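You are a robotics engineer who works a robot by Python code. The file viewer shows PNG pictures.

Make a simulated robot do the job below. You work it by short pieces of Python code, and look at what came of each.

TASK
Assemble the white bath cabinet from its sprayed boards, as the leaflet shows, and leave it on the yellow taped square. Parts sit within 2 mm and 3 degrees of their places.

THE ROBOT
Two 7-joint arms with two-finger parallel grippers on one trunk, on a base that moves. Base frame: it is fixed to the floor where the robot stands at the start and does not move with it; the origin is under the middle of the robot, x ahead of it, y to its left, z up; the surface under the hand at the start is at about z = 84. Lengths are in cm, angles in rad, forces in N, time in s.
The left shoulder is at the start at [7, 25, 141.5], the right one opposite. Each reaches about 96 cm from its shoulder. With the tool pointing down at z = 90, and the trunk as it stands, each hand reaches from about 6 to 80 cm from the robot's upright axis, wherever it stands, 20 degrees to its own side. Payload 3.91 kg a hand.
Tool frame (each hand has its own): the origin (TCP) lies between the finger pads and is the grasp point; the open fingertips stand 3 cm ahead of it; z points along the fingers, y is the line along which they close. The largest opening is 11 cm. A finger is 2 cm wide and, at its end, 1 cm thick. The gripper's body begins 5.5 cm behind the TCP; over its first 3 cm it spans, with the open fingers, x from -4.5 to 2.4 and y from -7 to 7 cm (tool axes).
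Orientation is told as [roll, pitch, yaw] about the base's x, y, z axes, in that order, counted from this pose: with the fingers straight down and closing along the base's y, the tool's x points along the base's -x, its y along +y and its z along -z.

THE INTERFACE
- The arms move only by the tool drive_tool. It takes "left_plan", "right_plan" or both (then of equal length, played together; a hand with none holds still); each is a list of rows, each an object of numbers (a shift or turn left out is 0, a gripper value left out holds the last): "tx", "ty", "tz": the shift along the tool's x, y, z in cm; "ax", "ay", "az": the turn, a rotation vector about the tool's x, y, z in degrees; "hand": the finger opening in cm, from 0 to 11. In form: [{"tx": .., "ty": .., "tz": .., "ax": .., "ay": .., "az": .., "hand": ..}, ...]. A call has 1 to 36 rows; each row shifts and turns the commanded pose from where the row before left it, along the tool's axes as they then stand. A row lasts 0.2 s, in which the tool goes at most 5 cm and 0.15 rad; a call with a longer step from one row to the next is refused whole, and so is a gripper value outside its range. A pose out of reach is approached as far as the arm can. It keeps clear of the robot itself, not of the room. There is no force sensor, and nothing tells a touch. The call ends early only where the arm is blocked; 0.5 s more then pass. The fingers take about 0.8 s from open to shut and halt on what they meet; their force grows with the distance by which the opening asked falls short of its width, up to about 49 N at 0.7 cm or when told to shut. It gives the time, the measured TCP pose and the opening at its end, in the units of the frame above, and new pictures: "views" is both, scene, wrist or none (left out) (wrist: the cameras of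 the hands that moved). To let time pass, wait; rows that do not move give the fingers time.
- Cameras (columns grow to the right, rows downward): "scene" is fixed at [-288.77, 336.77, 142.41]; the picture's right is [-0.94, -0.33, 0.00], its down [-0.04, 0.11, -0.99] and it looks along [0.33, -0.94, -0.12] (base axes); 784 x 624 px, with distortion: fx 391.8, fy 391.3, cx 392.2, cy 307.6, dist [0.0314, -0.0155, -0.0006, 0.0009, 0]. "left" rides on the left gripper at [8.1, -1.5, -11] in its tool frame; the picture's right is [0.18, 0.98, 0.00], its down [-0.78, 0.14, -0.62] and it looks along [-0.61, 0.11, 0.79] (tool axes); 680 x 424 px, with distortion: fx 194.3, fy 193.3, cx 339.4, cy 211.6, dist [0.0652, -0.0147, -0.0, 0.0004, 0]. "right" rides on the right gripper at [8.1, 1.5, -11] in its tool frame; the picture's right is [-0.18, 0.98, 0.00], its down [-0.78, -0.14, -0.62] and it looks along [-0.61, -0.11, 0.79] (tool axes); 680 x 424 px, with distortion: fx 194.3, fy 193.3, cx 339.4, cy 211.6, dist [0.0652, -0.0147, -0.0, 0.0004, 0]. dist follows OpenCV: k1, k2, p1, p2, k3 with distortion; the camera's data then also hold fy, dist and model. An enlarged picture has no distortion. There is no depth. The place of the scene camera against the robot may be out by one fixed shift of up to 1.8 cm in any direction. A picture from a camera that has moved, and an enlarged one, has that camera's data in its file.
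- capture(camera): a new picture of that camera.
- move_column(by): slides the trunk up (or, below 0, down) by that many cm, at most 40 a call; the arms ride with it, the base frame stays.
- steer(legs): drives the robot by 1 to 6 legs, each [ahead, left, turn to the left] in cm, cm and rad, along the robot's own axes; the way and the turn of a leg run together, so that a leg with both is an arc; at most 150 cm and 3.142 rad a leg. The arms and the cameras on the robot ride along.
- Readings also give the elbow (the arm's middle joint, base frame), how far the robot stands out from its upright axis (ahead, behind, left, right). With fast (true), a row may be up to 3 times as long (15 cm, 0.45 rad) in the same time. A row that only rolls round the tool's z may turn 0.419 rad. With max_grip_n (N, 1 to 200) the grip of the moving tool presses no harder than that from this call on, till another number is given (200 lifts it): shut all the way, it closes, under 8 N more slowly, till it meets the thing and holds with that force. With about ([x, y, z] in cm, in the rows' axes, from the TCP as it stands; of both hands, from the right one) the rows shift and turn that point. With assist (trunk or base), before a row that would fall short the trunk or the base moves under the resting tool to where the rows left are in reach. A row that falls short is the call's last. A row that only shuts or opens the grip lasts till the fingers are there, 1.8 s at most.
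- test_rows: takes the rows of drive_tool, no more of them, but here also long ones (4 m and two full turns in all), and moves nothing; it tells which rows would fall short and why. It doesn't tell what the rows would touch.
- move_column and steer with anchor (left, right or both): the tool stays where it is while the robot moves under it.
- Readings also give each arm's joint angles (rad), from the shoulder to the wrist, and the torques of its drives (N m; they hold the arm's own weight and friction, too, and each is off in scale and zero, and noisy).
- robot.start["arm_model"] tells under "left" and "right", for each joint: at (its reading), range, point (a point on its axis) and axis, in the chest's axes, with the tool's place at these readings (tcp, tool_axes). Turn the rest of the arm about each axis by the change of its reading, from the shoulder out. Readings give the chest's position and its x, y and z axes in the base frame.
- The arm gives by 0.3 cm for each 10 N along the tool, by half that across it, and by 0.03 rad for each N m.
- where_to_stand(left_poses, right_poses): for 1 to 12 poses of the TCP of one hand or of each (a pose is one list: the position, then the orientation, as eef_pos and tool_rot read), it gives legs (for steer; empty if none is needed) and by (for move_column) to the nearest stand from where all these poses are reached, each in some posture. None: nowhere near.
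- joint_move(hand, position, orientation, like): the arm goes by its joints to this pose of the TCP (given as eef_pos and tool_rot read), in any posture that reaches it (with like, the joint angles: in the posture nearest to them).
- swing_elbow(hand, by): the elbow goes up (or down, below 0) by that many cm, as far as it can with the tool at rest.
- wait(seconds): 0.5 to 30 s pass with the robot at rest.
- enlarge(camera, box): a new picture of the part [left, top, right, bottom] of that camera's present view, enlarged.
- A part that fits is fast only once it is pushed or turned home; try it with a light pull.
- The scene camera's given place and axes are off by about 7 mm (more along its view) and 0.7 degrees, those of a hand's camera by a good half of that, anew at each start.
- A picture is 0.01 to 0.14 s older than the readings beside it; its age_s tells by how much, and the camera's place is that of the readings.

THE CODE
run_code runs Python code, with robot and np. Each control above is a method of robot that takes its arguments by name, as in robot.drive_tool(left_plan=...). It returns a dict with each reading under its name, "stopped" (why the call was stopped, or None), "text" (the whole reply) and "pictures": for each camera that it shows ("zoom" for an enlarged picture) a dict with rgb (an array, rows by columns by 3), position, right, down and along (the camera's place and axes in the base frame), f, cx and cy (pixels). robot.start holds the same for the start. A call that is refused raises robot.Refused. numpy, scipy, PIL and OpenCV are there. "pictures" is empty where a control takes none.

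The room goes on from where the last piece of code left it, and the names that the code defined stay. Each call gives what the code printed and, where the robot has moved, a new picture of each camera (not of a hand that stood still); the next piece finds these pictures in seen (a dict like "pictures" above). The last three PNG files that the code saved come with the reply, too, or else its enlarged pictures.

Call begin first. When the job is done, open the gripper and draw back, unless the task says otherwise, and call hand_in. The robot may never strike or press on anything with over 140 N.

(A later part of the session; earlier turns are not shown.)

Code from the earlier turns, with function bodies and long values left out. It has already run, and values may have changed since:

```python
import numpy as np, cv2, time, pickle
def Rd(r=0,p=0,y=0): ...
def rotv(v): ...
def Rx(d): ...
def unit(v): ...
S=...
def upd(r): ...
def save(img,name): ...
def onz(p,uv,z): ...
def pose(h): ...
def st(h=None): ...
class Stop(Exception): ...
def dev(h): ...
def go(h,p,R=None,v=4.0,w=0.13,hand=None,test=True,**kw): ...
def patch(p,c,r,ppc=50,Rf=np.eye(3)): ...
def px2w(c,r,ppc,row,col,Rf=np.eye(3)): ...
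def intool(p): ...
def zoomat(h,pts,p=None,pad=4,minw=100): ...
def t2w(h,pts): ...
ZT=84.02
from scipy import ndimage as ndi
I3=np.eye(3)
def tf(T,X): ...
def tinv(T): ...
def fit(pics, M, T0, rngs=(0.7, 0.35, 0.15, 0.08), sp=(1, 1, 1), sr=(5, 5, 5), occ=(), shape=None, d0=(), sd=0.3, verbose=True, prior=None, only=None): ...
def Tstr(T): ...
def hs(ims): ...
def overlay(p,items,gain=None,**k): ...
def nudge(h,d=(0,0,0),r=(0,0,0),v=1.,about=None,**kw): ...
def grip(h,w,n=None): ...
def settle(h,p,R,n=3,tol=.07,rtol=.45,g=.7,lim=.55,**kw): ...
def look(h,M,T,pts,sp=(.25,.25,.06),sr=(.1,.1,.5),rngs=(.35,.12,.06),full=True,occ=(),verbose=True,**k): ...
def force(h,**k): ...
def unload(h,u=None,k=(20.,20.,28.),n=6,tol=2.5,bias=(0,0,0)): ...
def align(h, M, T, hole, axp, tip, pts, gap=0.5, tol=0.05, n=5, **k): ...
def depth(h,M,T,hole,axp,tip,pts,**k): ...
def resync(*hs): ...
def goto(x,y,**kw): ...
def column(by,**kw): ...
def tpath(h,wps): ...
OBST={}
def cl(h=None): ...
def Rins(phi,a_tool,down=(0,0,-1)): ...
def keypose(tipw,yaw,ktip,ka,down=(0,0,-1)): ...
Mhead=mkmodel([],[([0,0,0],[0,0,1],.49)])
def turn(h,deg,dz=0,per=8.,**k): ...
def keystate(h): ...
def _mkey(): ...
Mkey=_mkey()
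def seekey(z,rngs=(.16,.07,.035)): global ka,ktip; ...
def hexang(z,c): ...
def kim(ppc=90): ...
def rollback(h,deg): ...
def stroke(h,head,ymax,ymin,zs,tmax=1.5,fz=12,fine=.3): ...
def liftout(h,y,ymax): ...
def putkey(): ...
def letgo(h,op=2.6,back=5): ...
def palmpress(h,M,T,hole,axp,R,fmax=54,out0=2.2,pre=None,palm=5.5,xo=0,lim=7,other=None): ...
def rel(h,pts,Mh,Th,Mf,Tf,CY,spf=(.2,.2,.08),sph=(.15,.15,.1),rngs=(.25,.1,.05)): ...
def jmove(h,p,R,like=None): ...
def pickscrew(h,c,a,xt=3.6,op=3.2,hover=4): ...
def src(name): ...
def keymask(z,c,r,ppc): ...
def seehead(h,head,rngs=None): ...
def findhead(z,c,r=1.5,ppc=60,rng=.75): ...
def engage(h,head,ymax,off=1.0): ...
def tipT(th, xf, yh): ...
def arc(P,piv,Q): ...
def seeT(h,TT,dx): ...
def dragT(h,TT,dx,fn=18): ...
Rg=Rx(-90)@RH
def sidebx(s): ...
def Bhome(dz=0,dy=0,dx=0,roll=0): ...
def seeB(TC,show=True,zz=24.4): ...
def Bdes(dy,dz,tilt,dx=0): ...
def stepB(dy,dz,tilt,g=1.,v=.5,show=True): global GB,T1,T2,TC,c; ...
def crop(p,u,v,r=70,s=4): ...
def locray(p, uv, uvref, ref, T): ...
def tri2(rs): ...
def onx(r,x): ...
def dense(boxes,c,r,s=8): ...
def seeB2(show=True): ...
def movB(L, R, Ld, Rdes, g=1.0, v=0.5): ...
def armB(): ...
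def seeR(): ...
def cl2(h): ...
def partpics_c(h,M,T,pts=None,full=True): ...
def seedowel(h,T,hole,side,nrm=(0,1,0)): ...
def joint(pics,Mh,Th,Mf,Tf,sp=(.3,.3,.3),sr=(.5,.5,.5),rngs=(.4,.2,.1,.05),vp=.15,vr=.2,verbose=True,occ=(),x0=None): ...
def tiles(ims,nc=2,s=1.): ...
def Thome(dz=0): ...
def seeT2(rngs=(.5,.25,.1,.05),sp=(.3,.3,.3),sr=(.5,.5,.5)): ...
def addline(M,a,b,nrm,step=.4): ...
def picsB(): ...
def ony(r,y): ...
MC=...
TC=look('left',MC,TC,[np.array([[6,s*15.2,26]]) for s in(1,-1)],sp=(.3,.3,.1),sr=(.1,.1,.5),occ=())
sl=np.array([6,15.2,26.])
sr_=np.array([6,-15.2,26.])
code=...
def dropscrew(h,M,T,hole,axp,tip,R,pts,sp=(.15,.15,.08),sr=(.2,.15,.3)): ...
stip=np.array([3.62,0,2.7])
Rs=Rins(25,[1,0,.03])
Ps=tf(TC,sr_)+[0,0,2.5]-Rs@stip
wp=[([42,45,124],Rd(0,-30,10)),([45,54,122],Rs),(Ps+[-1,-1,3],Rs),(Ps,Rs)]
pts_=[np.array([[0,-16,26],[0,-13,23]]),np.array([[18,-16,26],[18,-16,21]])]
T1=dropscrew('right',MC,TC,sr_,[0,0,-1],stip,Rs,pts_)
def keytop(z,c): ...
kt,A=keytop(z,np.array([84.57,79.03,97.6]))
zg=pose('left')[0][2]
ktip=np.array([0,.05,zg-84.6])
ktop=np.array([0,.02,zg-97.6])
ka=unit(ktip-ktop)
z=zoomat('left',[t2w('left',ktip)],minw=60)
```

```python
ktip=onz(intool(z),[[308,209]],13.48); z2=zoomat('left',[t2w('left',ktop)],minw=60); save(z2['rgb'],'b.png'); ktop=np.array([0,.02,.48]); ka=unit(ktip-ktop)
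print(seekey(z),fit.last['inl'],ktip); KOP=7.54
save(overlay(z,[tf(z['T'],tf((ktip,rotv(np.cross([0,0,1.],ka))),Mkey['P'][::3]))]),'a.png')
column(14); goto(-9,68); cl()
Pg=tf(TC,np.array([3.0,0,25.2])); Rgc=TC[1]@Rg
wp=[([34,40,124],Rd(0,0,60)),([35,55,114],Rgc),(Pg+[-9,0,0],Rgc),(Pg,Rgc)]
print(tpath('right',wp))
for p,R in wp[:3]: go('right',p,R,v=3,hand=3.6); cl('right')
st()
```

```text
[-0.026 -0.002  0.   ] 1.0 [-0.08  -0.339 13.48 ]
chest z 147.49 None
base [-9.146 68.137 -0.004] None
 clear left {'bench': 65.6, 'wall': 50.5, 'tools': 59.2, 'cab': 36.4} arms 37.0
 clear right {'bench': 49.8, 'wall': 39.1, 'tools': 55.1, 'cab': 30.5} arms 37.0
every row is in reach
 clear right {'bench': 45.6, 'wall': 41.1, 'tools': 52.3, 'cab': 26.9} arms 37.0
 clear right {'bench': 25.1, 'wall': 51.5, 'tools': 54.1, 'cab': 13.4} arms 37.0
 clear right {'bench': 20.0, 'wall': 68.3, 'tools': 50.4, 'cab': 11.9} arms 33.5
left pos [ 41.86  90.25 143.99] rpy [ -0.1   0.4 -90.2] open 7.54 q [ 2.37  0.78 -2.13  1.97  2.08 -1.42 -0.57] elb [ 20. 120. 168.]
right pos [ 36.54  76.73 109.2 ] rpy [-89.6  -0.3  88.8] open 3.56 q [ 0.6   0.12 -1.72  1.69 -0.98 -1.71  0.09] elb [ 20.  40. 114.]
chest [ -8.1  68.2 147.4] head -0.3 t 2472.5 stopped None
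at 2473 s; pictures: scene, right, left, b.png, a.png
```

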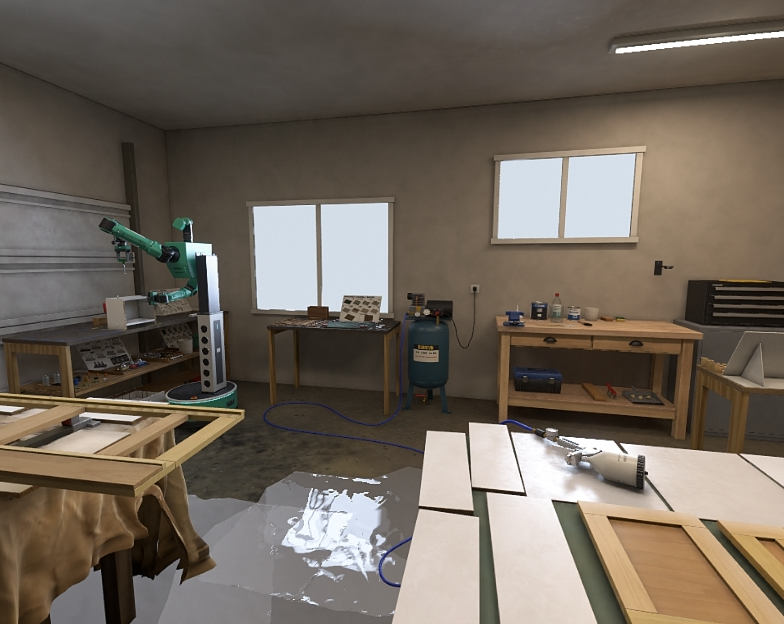

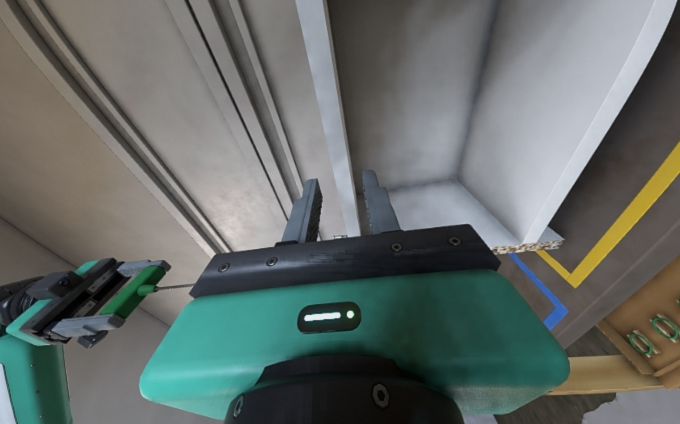

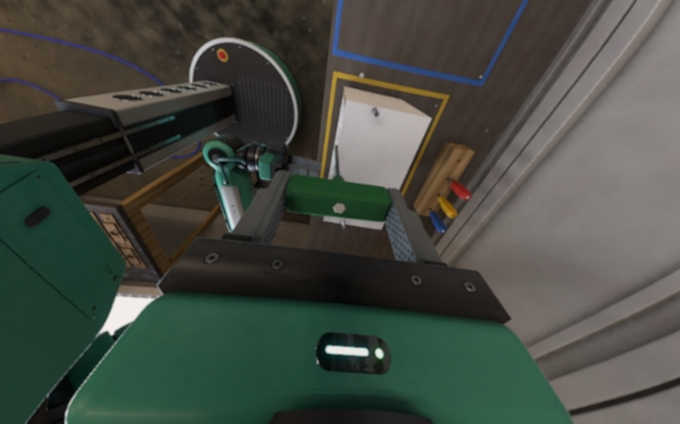

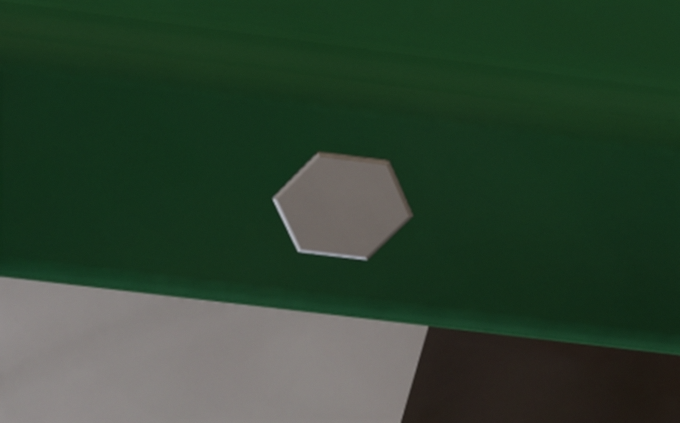

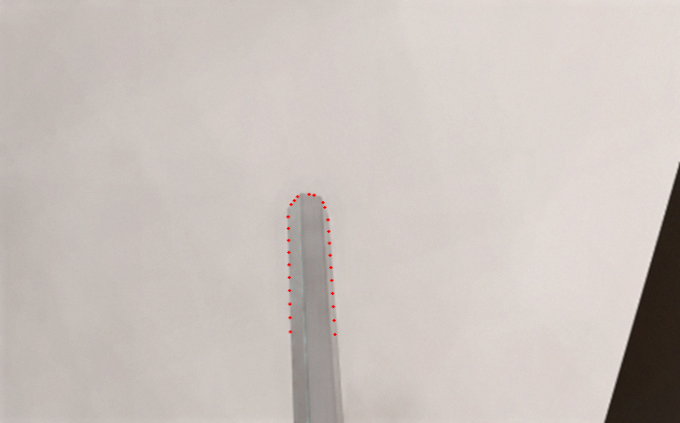

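```python
ktop=onz(intool(z2),[[343,206]],.48); ka=unit(ktip-ktop); print(ktop,ka)
settle('right',Pg+[-4,0,0],Rgc,v=1.5,n=1); settle('right',Pg,Rgc,v=1.5,n=2); print(grip('right',0,200),force('right')); print(unload('right',n=3,tol=3))
hole=tf(TC,sl); zs=ZT+26; head=np.array([hole[0],hole[1],zs+3.12])
p,R=keypose(head+[0,0,3.0],-90,ktip,ka); go('left',p+[0,0,4],R,v=3); go('left',p,R,v=2); cl(); st()
hd,tp=seehead('left',head); print(hd,tp,findhead.sc,fit.last['inl']); save(overlay(seehead.z,[tf(seehead.T,Mhead['P'][::2])]),'a.png')
```

```text
[0.07  0.052 0.48 ] [-0.012 -0.03   0.999]
1.59 [-0.9 -0.5 -2.7]
[-0.9 -0.5 -2.7]
 clear left {'bench': 50.9, 'wall': 43.8, 'tools': 44.6, 'cab': 21.9} arms 20.5
 clear right {'bench': 18.2, 'wall': 59.2, 'tools': 41.3, 'cab': 2.9} arms 20.5
left pos [ 48.72  91.58 129.52] rpy [  1.7   0.7 -90. ] open 7.54 q [ 2.04  0.74 -2.17  1.86  1.81 -1.23 -0.59] elb [ 26. 119. 160.]
right pos [ 45.57  76.75 109.16] rpy [-90.   -0.1  88.7] open 1.59 q [ 0.69  0.1  -1.65  1.53 -0.88 -1.56  0.16] elb [ 24.  41. 117.]
chest [ -8.1  68.3 147.5] head -0.3 t 2480.5 stopped None
[ 48.832  91.746 113.14 ] [ 48.785  91.624 116.085] 17.794321060180664 1.0
at 2480 s; pictures: scene, right, left, a.png
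```

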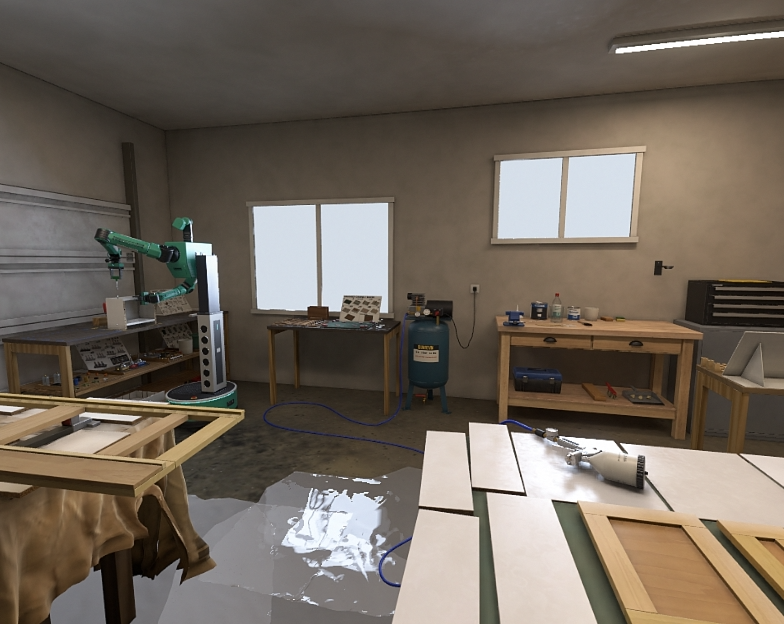

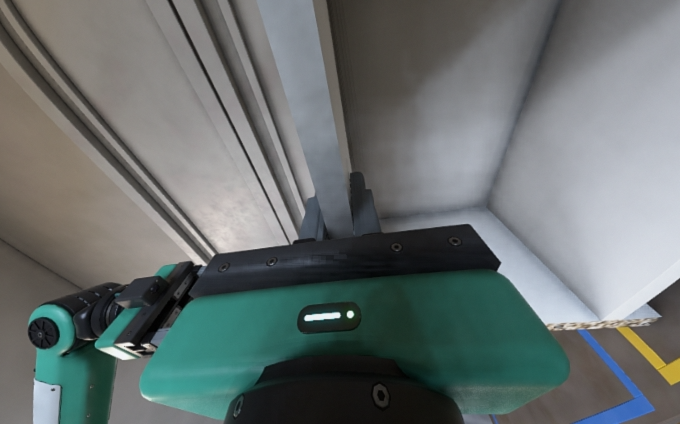

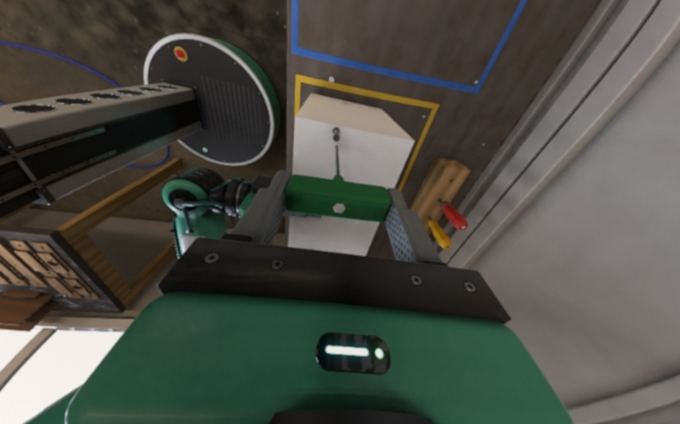

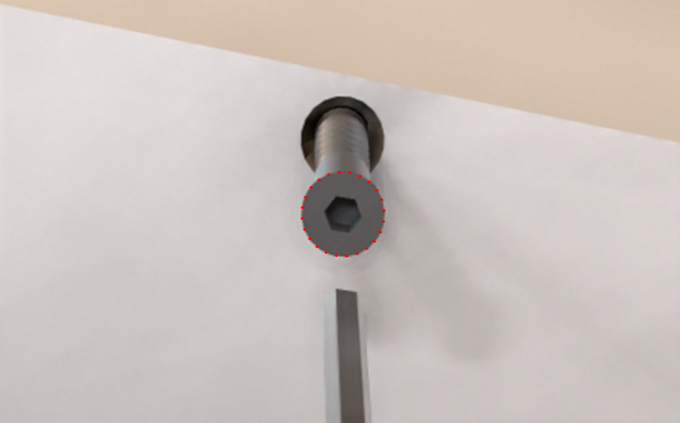

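```python
head=hd.copy(); head[2]=zs+3.1; engage.zfree=zs+2.95; ims=[]
rollback('left',170); st('left')
for k in range(3):
    head,y,stop=stroke('left',head,106,-220,zs,tmax=1.45,fine=.3); ims.append(engage.im)
    liftout('left',y,80); print(head,force('right'),S['left_joint angles'][6])
    if stop: break
save(hs(ims),'a.png')
```

```text
left pos [ 48.75  91.66 129.56] rpy [-1.6 -0.8 80.2] open 7.54 q [ 2.06  0.74 -2.19  1.86  1.81 -1.21  2.37] elb [ 26. 119. 161.]
chest [ -8.1  68.3 147.4] head -0.3 t 2482.6 stopped None
hex 0/0.28 dk [0.02 0.01] seat 0.38 0.40 tq [-0.19, -0.19, -0.23] F [ -0.4  -0.8 -12.7] proud 2.84 (tip says 2.97) op 7.51 
[ 48.809  91.752 112.862] [ 0.6  0.3 -4.8] 2.386
  not engaged -0.09 -0.09 -0.03 [ 0.   -0.05  0.11] hex 54/0.32
hex 54/0.32 dk [-0.03  0.04] seat 0.26 0.36 tq [-0.26, -0.32, -0.31] F [  0.5   0.6 -11. ] proud 2.59 (tip says 2.71) op 7.5 
[ 48.762  91.78  112.609] [ 0.3  0.3 -4.2] 2.384
hex 54/0.29 dk [-0.    0.17] seat 0.33 0.34 tq [-0.33, -0.41, -0.21] F [  0.    0.5 -13.9] proud 2.34 (tip says 2.34) op 7.48 
[ 48.809  91.88  112.356] [ 0.1 -0.1 -4.7] 2.393
at 2545 s; pictures: scene, left, a.png
```

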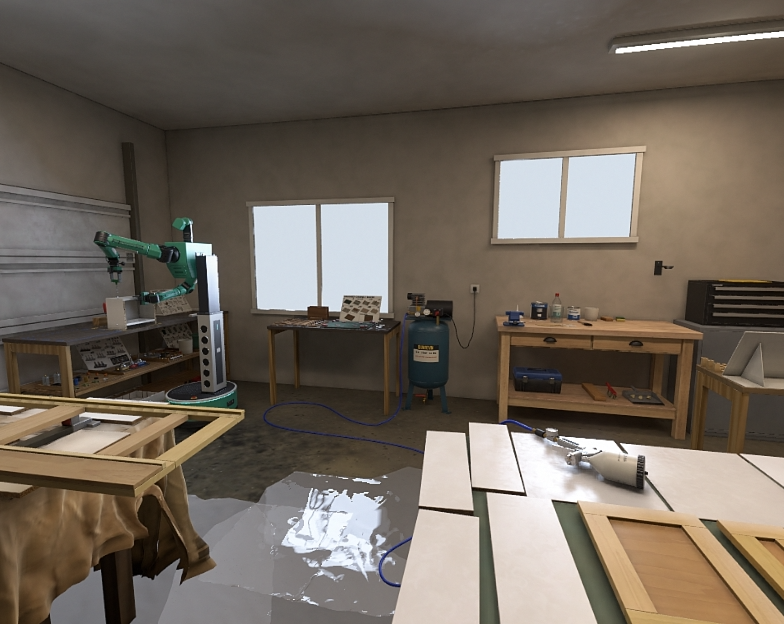

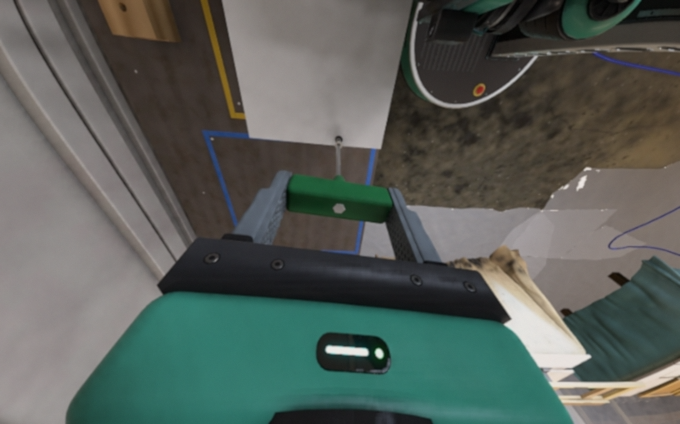

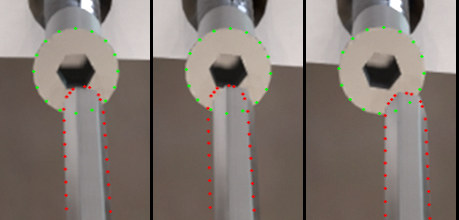

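```python
KOP=7.5; ims=[]
for k in range(6):
    head,y,stop=stroke('left',head,106,-220,zs,tmax=1.45,fine=.3); ims.append(engage.im)
    if stop: break
    liftout('left',y,80); print(head,force('right'))
save(hs(ims),'a.png')
```

```text
hex 54/0.36 dk [-0.    0.03] seat 0.29 0.37 tq [-0.38, -0.48, -0.53] F [-0.4 -0.9 -8.7] proud 2.08 (tip says 2.17) op 7.48 
[ 48.815  91.88  112.103] [-0.3 -0.2 -4.4]
hex 53/0.33 dk [-0.01  0.04] seat 0.28 0.29 tq [-0.36, -0.49, -0.41] F [ -0.8  -0.3 -10.8] proud 1.83 (tip says 1.94) op 7.48 
[ 48.819  91.879 111.852] [-0.4  0.2 -4.9]
hex 54/0.27 dk [-0.    0.03] seat 0.44 0.30 tq [-0.43, -0.61, -0.66] F [  0.9  -0.4 -15.2] proud 1.58 (tip says 1.56) op 7.48 
[ 48.787  91.86  111.598] [ 0.7  0.3 -5.6]
hex 51/0.23 dk [-0.01  0.01] seat 0.41 0.28 tq [-0.65, -0.77, -0.7] F [  2.1  -0.5 -10.8] proud 1.33 (tip says 1.41) op 7.48 
[ 48.8    91.814 111.348] [ 1.6 -0.2 -6.4]
hex 55/0.27 dk [-0.01  0.01] seat 0.31 0.29 tq [-0.59, -0.56, -0.71] F [  0.5   1.6 -11.2] proud 1.07 (tip says 1.03) op 7.48 
[ 48.801  91.816 111.094] [-0.8 -1.2 -5.5]
hex 56/0.23 dk [-0.01  0.  ] seat 0.33 0.34 tq [-0.66, -0.68, -0.77] F [  0.8  -0.1 -11.4] proud 0.82 (tip says 0.82) op 7.48 
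[ 48.842  91.789 110.839] [ 0.7 -0.6 -6. ]
at 2655 s; pictures: scene, left, a.png
```

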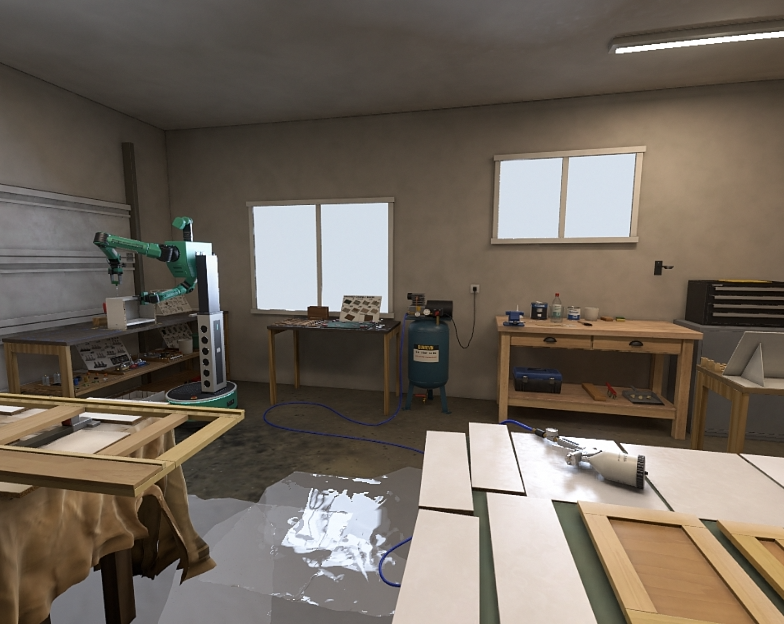

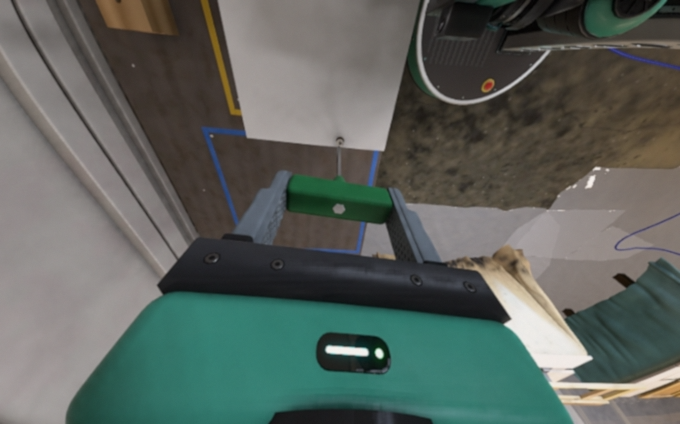

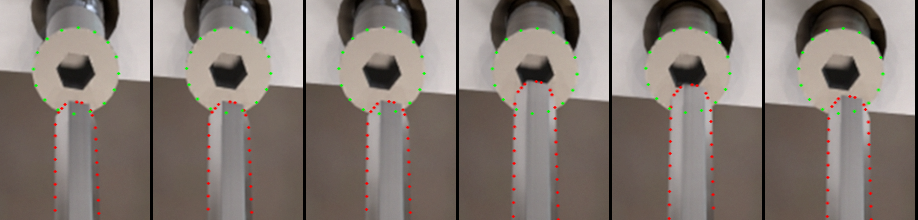

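```python
ims=[]
for k in range(5):
    head,y,stop=stroke('left',head,106,-220,zs,tmax=1.45,fine=.25); ims.append(engage.im)
    if stop: break
    liftout('left',y,80); print(head,force('right'))
    if head[2]<zs-.15: break
print(keystate('left'),y,dev('right'))
hd,tp=seehead('left',head); ims.append(kim()); save(hs(ims),'a.png')
```

```text
hex 55/0.23 dk [ 0.01 -0.  ] seat 0.28 0.29 tq [-0.85, -0.65, -0.88] F [  2.1  -0.5 -14.1] proud 0.57 (tip says 0.55) op 7.48 
[ 48.814  91.874 110.585] [-0.  -0.9 -4.8]
hex 55/0.22 dk [-0.03  0.  ] seat 0.42 0.43 tq [-0.69, -0.92, -0.96] F [  1.9   0.7 -13.2] proud 0.31 (tip says 0.30) op 7.48 
[ 48.827  91.813 110.331] [-0.6 -1.1 -5.1]
hex 55/0.20 dk [-0.02  0.  ] seat 0.45 0.46 tq [-0.95, -1.12, -1.08, -1.1, -1.15, -0.99, -0.71, -0.76, -1.01, -0.94, -1.05] F [  2.2  -0.8 -13.7] proud 0.06 (tip says 0.02) op 7.49 
[ 48.837  91.836 110.077] [ 1.2  0.5 -5.3]
hex 57/0.21 dk [-0.02  0.01] seat 0.35 0.34 tq [-1.02, -1.12, -1.12, -1.09, -1.12, -0.9, -1.4, -2.53] F [ -0.9  -0.6 -10.9] proud -0.09 (tip says -0.07) op 7.51 tight
(array([ -0.9,  -0.6, -10.9]), np.float64(-2.53), array([ 49.14,  91.74, 109.57])) -88.81905441254264 (array([0.016, 0.016, 0.134]), array([ 0.036,  0.026, -1.27 ]))
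at 2729 s; pictures: scene, left, a.png
```

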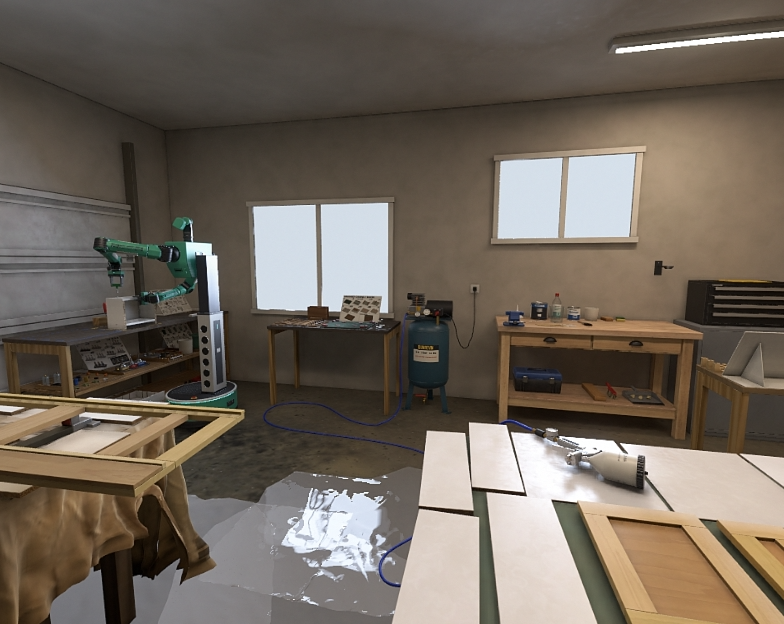

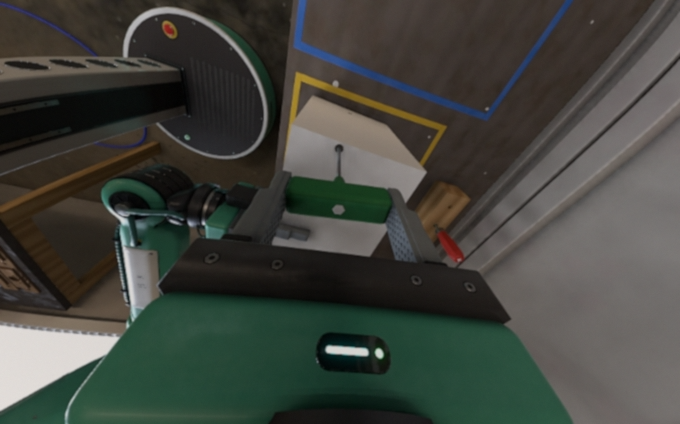

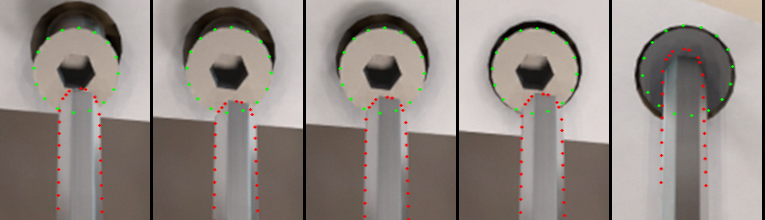

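```python
for i in range(8):
    turn('left',-2); y+=2; F,tq,tp=keystate('left'); print('back',tq)
    if tq>-.3: break
nudge('left',[0,0,2.5],v=.7); print(force('left'),force('right'),dev('right'))
z=zoomat('left',[head],minw=60); zL=z
nudge('left',[0,0,4],v=2); resync('left')
TC=look('left',MC,TC,[],sp=(.4,.4,.1),sr=(.1,.1,1.5),rngs=(.8,.4,.15,.06)); print(Tstr(TC)); im0=overlay(look.pp[0],[(MC,TC)])
hole=tf(TC,sr_); head=np.array([hole[0],hole[1],zs+3.1])
p,R=keypose(head+[0,0,3.0],-90,ktip,ka); go('left',p+[0,0,1],R,v=3); go('left',p,R,v=2); cl(); st()
hd,tp=seehead('left',head); print(hd,tp,findhead.sc,fit.last['inl']); save(tiles([zL['rgb'],im0,overlay(seehead.z,[tf(seehead.T,Mhead['P'][::2])])]),'a.png')
```

```text
back -1.38
back -1.0
back -0.25
[0.8 0.3 0.4] [ 2.5  0.8 -4.6] (array([0.005, 0.007, 0.134]), array([ 0.036,  0.026, -1.27 ]))
fit shift [-0.06 -0.22  0.04] rot [-0.1   0.08 -1.31] sd [0.024 0.014 0.05 ] [0.05 0.07 0.11] n 330 med 0.015 inl 0.92 
[42.47 76.73 84.05] [-0.08  0.03 -2.37]
 clear left {'bench': 51.3, 'wall': 44.6, 'tools': 43.2, 'cab': 22.2} arms 21.4
 clear right {'bench': 18.2, 'wall': 59.2, 'tools': 41.3, 'cab': 3.0} arms 21.4
left pos [ 47.9   61.48 129.88] rpy [  0.5   1.  -89.9] open 7.5 q [ 1.83  0.12 -1.86  1.53  1.83 -1.35 -0.22] elb [ 37.  96. 157.]
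right pos [ 45.53  76.64 109.21] rpy [-90.1   0.1  87.8] open 1.59 q [ 0.69  0.09 -1.65  1.52 -0.88 -1.57  0.16] elb [ 24.  41. 117.]
chest [ -8.1  68.2 147.5] head -0.3 t 2736.9 stopped None
[ 47.842  61.247 113.12 ] [ 48.05   61.509 116.413] 14.113130569458008 1.0
at 2737 s; pictures: scene, left, a.png
```

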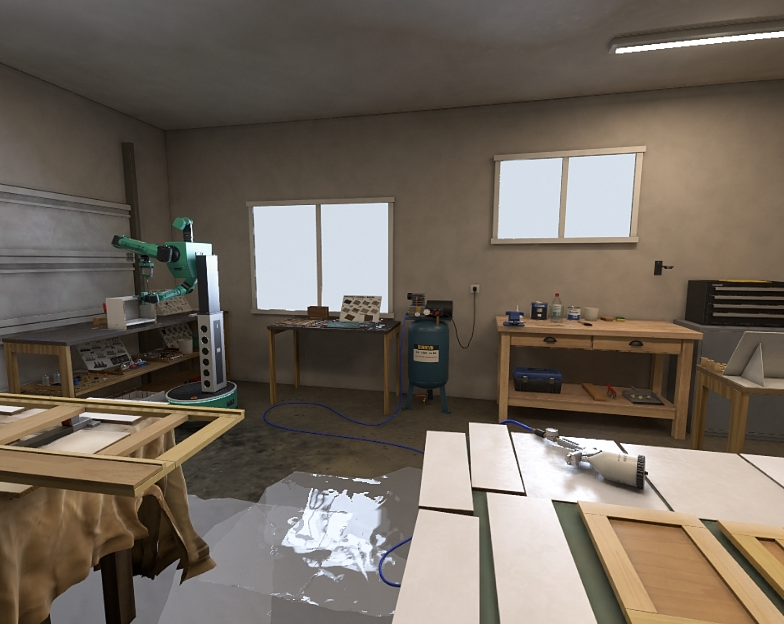

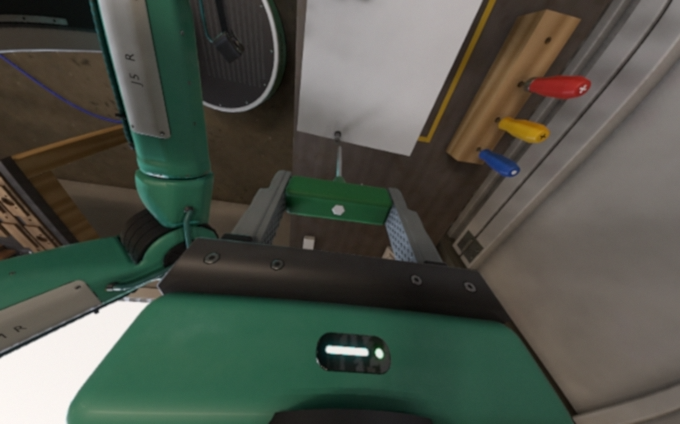

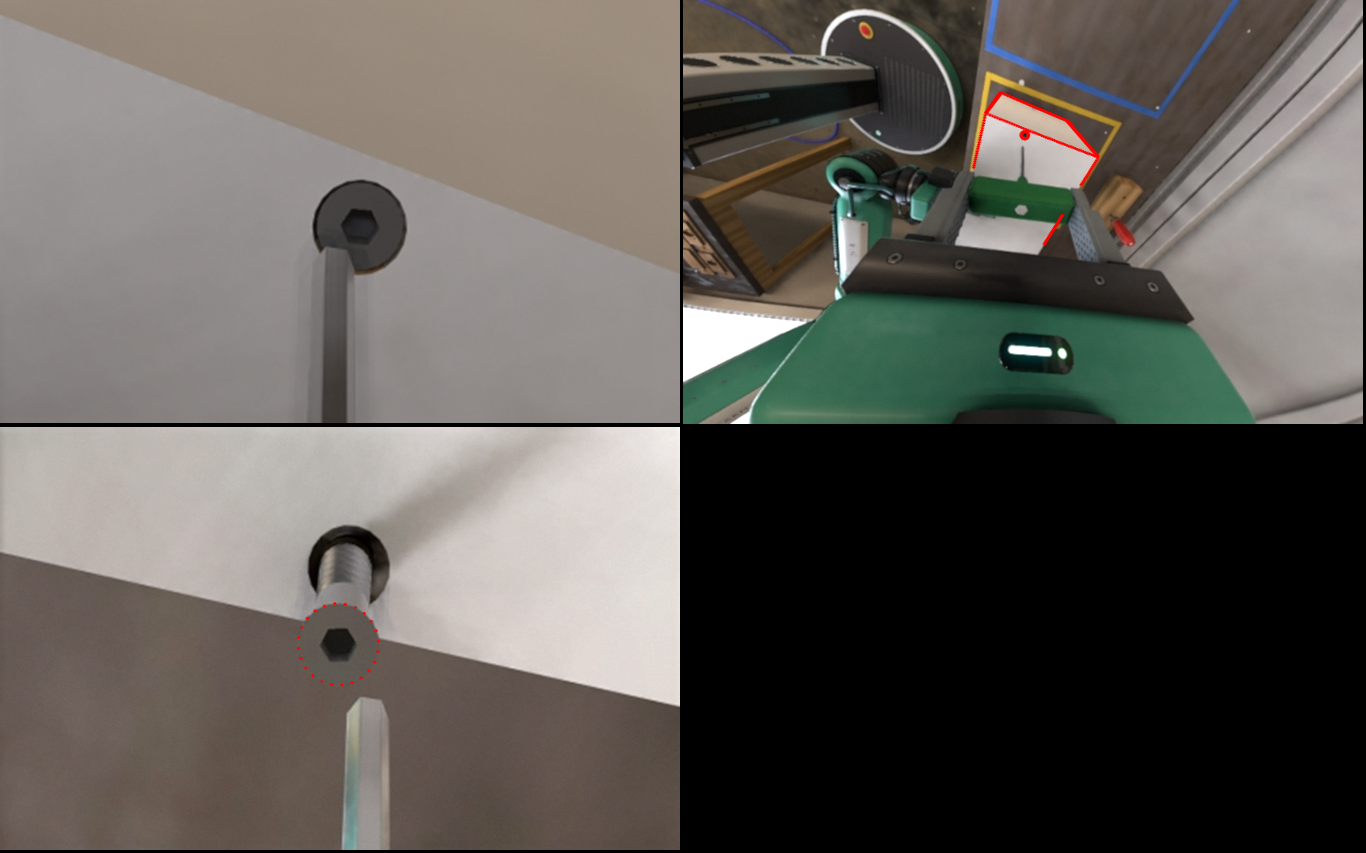

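```python
code='''
def stroke(h,head,ymax,ymin,zs,tmax=1.5,fz=12,fine=.3):
    head,y,info=engage(h,head,ymax); head=head-[0,0,.013]; out=[]; stop=None
    while y>ymin+1:
        pr=head[2]-zs; dg=min(100 if pr>fine else 20 if pr>.1 else 8,y-ymin); F=force(h,at=ktip)
        turn(h,dg,.3*dg/360+np.clip((fz+F[2])/25,-.2,.2),per=8.4); y-=dg; F,tq,tp=keystate(h); out.append(float(tq))
        if abs(tq)<.1 and head[2]<engage.zfree-.3: stop='no torque'; break
        head=head-[0,0,.3*dg/360]
        if abs(tq)>tmax or S[h+'_opening']>KOP+.12: stop='tight'; break
    print(info,'tq',out,'F',F,'proud %.2f (tip says %.2f)'%(head[2]-zs,tp[2]+.38-zs),'op',S[h+'_opening'],stop or '')
    return head,y,stop
'''
open('lib42.py','w').write(code); exec(code)
print(seekey(seehead.z),ktip); z2=zoomat('left',[t2w('left',ktop)],minw=60); kt,A=keytop(z2,t2w('left',ktop)); ktop=tf(tinv(z2['T']),kt); ka=unit(ktip-ktop); print(ktop,A,ka)
head=hd.copy(); head[2]=zs+3.1; engage.zfree=zs+2.95; ims=[]
rollback('left',150); st('left')
for k in range(5):
    head,y,stop=stroke('left',head,86,-243,zs,tmax=1.4,fine=.25); ims.append(engage.im)
    liftout('left',y,60); print(head,force('right'))
    if stop: break
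save(hs(ims),'a.png')
```

```text
[0.03  0.067 0.   ] [-0.17   0.091 13.48 ]
[-0.111  0.017  0.49 ] 0.5544 [-0.005  0.006  1.   ]
left pos [ 47.95  61.51 129.7 ] rpy [ 0.5 -1.  59.8] open 7.5 q [ 2.03  0.02 -2.13  1.52  2.1  -1.13  2.29] elb [ 35.  92. 164.]
chest [ -8.1  68.1 147.6] head -0.2 t 2738.8 stopped None
hex 14/0.26 dk [-0.13  0.01] seat 0.46 0.46 tq [-0.16, -0.22, -0.25] F [  0.8  -0.6 -10.7] proud 2.86 (tip says 2.85) op 7.49 
[ 47.711  61.307 112.881] [ 1.3 -2.1 -4.2]
hex 30/0.22 dk [ 0.12 -0.01] seat 0.42 0.43 tq [-0.21, -0.32, -0.24] F [  3.1  -0.  -14.3] proud 2.61 (tip says 2.60) op 7.49 
[ 47.847  61.392 112.629] [ 1.2 -1.  -5.6]
hex 32/0.35 dk [-0.02 -0.02] seat 0.35 0.36 tq [-0.34, -0.43, -0.33] F [  2.2   0.5 -12.9] proud 2.36 (tip says 2.30) op 7.49 
[ 47.891  61.378 112.375] [ 2.3 -1.3 -6.1]
hex 33/0.35 dk [0.02 0.01] seat 0.50 0.48 tq [-0.5, -0.48, -0.52] F [  1.3  -0.1 -11.9] proud 2.10 (tip says 1.97) op 7.49 
[ 47.855  61.356 112.121] [ 0.7 -1.3 -5.4]
hex 33/0.45 dk [-0.02 -0.01] seat 0.36 0.37 tq [-0.51, -0.49, -0.57] F [  2.1  -0.1 -12.7] proud 1.85 (tip says 1.79) op 7.49 
[ 47.878  61.355 111.866] [ 1.6 -0.3 -4. ]
at 2832 s; pictures: scene, left, a.png
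```

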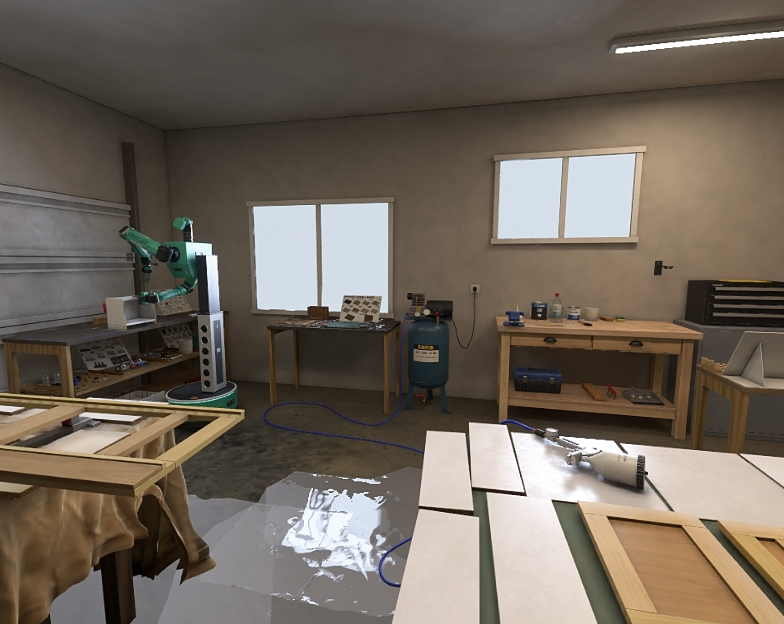

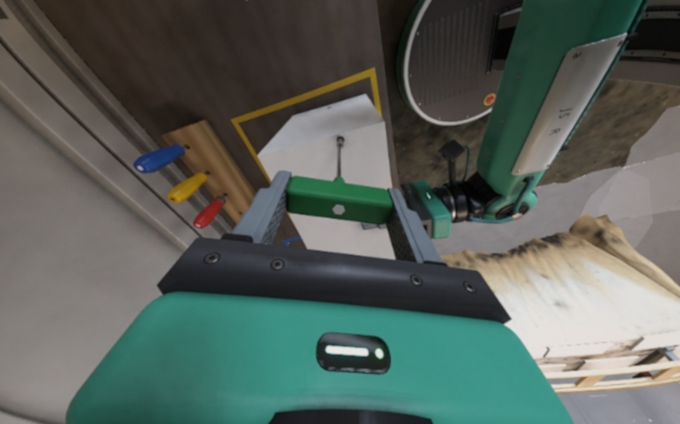

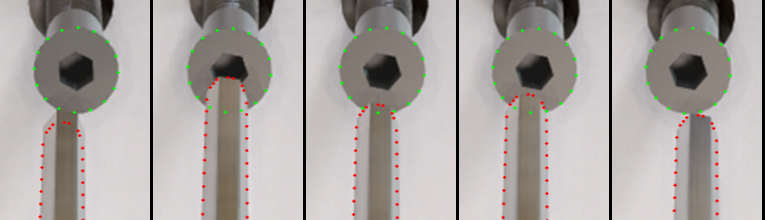

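```python
ims=[]; head[2]-=.05
for k in range(5):
    head,y,stop=stroke('left',head,86,-243,zs,tmax=1.4,fine=.25); ims.append(engage.im)
    if stop: break
    liftout('left',y,60); print(head,force('right'))
save(hs(ims),'a.png')
```

```text
hex 33/0.39 dk [-0.   -0.01] seat 0.38 0.39 tq [-0.57, -0.56, -0.64] F [  1.6  -0.7 -10.5] proud 1.54 (tip says 1.59) op 7.49 
[ 47.872  61.359 111.561] [ 2.5  0.7 -5.2]
  not engaged 0.12 0.12 -0.02 [ 0.03  0.05 -0.06] hex 33/0.26
hex 33/0.26 dk [-0.02 -0.01] seat 0.20 0.33 tq [-0.68, -0.72, -0.73] F [  0.9  -1.5 -10.9] proud 1.29 (tip says 1.35) op 7.49 
[ 47.883  61.394 111.306] [ 1.4 -0.1 -5.3]
hex 33/0.27 dk [ 0.01 -0.  ] seat 0.40 0.41 tq [-0.79, -0.78, -0.88] F [ -0.2  -0.8 -12.5] proud 1.03 (tip says 1.10) op 7.49 
[ 47.904  61.358 111.052] [ 1.8  0.7 -4.6]
hex 33/0.24 dk [-0.02  0.  ] seat 0.39 0.33 tq [-0.79, -0.83, -0.87] F [  1.9   0.5 -13.3] proud 0.78 (tip says 0.82) op 7.49 
[ 47.881  61.34  110.797] [ 1.6  0.2 -5.8]
hex 33/0.28 dk [ 0.01 -0.06] seat 0.26 0.27 tq [-0.89, -0.88, -0.92] F [  0.7  -1.6 -13.1] proud 0.52 (tip says 0.63) op 7.49 
[ 47.878  61.326 110.543] [ 1.4  0.7 -5.6]
at 2929 s; pictures: scene, left, a.png
```

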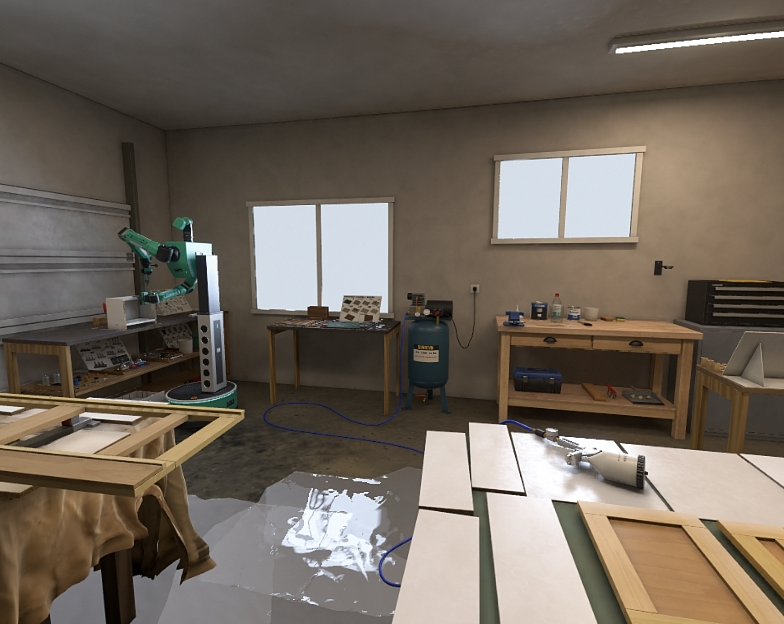

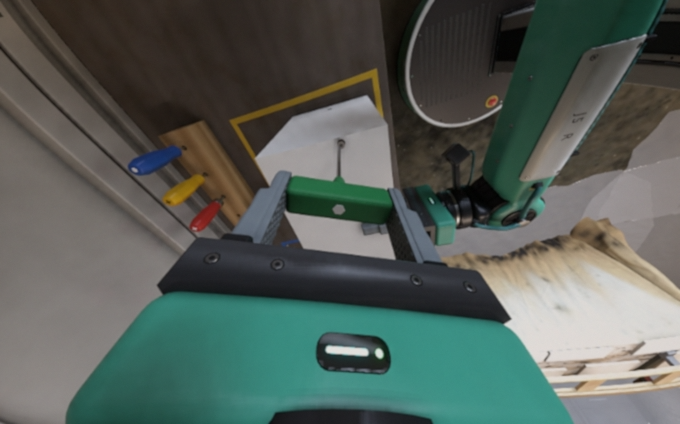

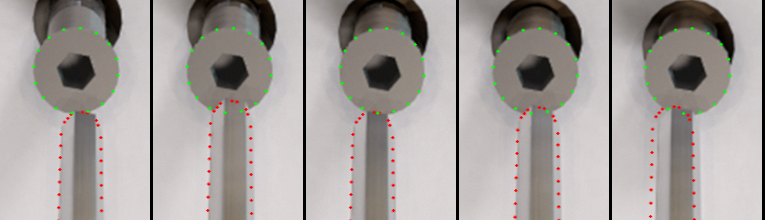

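```python
ims=[]; ktip[1]+=.06; ka=unit(ktip-ktop); head[2]+=.05
for k in range(4):
    head,y,stop=stroke('left',head,86,-243,zs,tmax=1.4,fine=.25); ims.append(engage.im)
    if stop: break
    liftout('left',y,60); print(head,force('right'))
    if head[2]<zs-.2: break
print(keystate('left'),y,dev('right'))
hd,tp=seehead('left',head); ims.append(kim()); save(hs(ims),'a.png')
```

```text
hex 33/0.31 dk [-0.01 -0.01] seat 0.35 0.39 tq [-1.02, -1.0, -1.07] F [  2.8  -0.1 -12.4] proud 0.32 (tip says 0.31) op 7.49 
[ 47.948  61.383 110.338] [ 0.8 -0.7 -4.1]
  not engaged 0.12 0.12 -0.04 [-0.02 -0.03  0.13] hex 34/0.24
  not engaged 0.23 0.04 -0.06 [0.03 0.04 0.03] hex 34/0.24
  not engaged -0.02 -0.02 -0.06 [ 0.03  0.05 -0.05] hex 34/0.24
Traceback (most recent call last):
  File "code206", line 3, in <module>
    head,y,stop=stroke('left',head,86,-243,zs,tmax=1.4,fine=.25); ims.append(engage.im)
                ~~~~~~^^^^^^^^^^^^^^^^^^^^^^^^^^^^^^^^^^^^^^^^^^
Stop: seat
at 2963 s; pictures: scene, left, 4218_zoom.png, 4224_zoom.png, 4226_zoom.png
```

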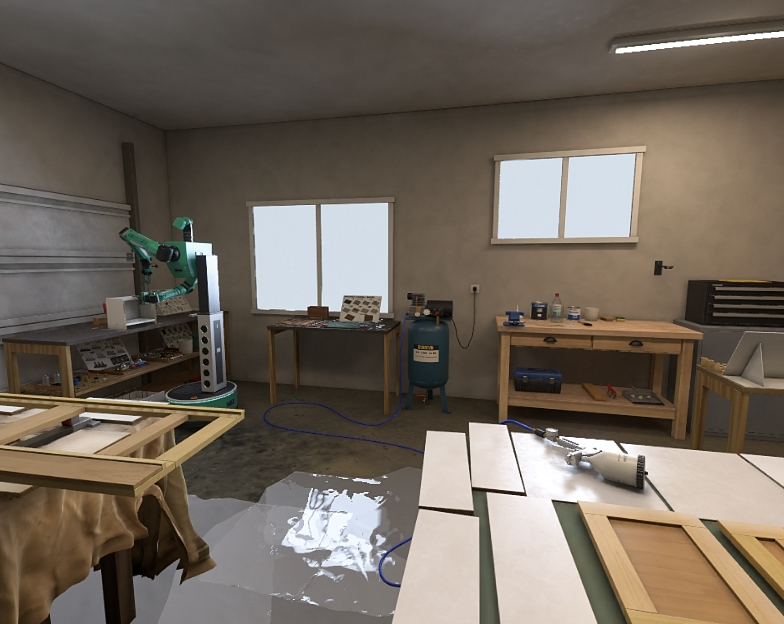

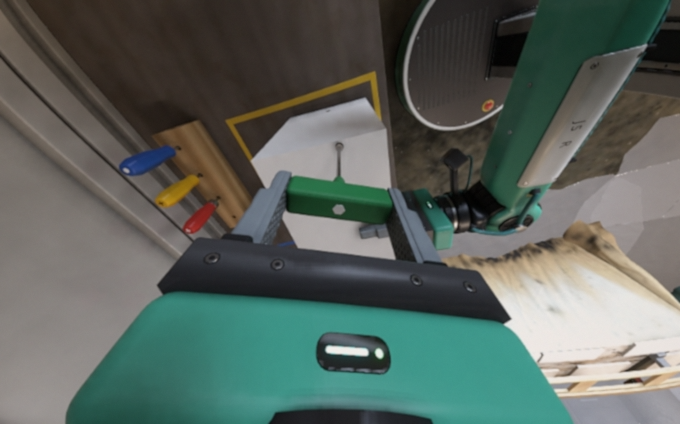

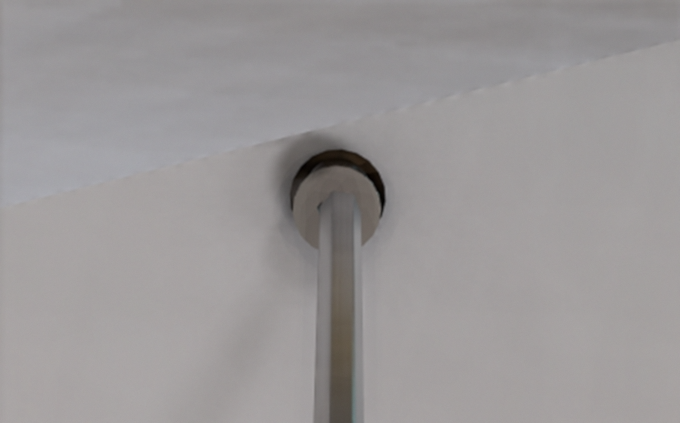

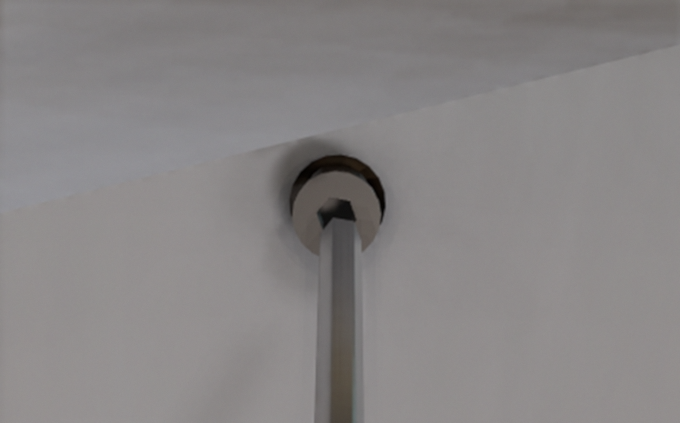

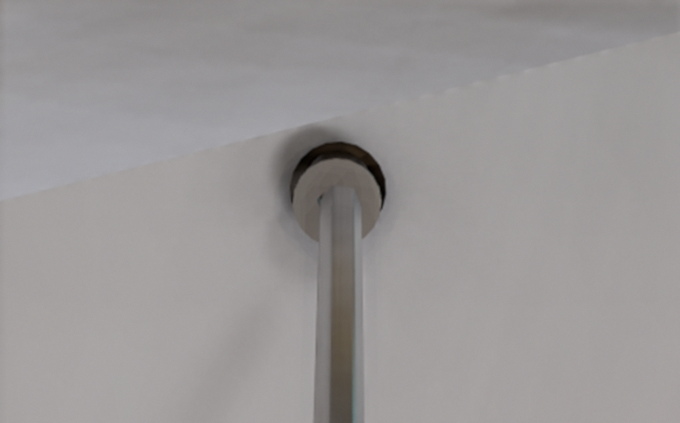

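```python
print(ktip); im_bad=engage.im
nudge('left',[0,0,2.5]); ktip=np.array([-.19,.07,13.48]); ka=unit(ktip-ktop)
hd,tp=seehead('left',head); print(seekey(seehead.z),fit.last['inl'],ktip); z=seehead.z
save(hs([im_bad,overlay(z,[tf(z['T'],tf((ktip,rotv(np.cross([0,0,1.],ka))),Mkey['P'][::2])),tf(seehead.T,Mhead['P'][::2])])]),'a.png')
```

```text
[-0.366  0.057 13.48 ]
[-0.042 -0.029  0.   ] 1.0 [-0.232  0.041 13.48 ]
at 2964 s; pictures: scene, left, a.png
```

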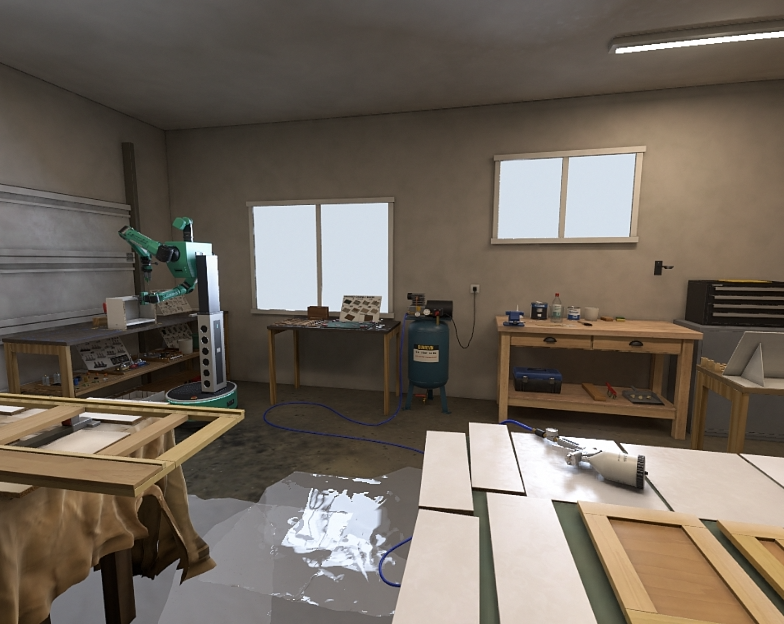

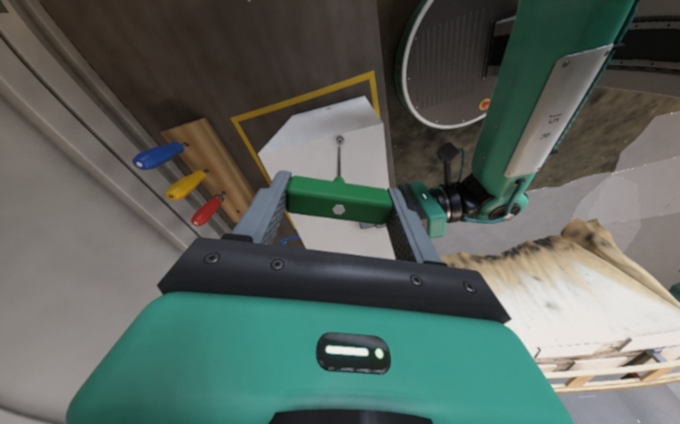

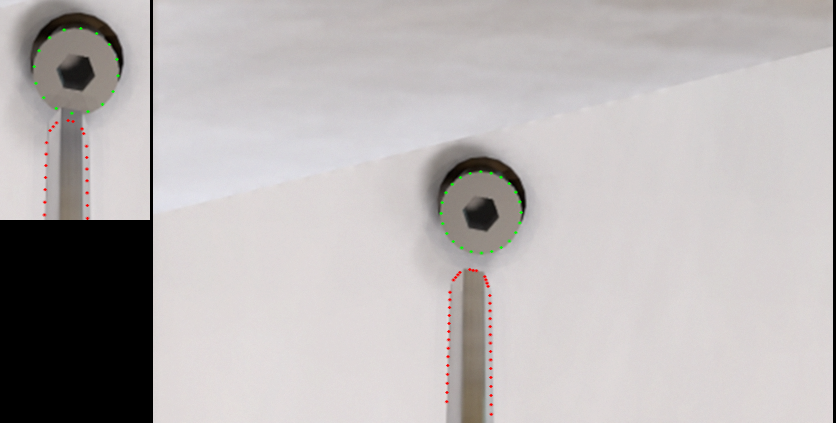

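```python
seekey0=seekey; seekey=lambda z,**k: np.zeros(3); ims=[]
try:
    for k in range(3):
        head,y,stop=stroke('left',head,86,-243,zs,tmax=1.4,fine=.25); ims.append(engage.im)
        if stop: break
        liftout('left',y,60); print(head,force('right'))
        if head[2]<zs-.25: break
finally: seekey=seekey0
print(keystate('left'),y,dev('right'))
hd,tp=seehead('left',head); ims.append(kim()); save(hs(ims),'a.png')
```

```text
hex 34/0.34 dk [0. 0.] seat 0.38 0.39 tq [-1.06, -1.09, -1.14, -1.1, -1.05, -1.13, -1.13, -0.94, -1.15, -1.19, -1.14, -1.13, -1.16] F [ -0.3  -0.1 -13. ] proud 0.06 (tip says 0.09) op 7.49 
[ 47.976  61.318 110.083] [ 0.8 -0.1 -4.6]
hex 34/0.26 dk [0. 0.] seat 0.20 0.44 tq [-1.14, -0.97, -1.16, -1.19, -1.21, -1.17, -1.12, -1.17, -1.04, -1.08, -1.2, -1.23, -1.14, -1.22, -1.21, -1.13, -1.01, -1.09, -1.04, -1.31, -1.82] F [  3.   -1.3 -13. ] proud -0.09 (tip says -0.10) op 7.49 tight
(array([  3. ,  -1.3, -13. ]), np.float64(-1.82), array([ 47.99,  61.3 , 109.54])) -120.11005120845692 (array([0.172, 0.149, 0.144]), array([-0.022,  0.028, -0.754]))
at 3003 s; pictures: scene, left, a.png
```

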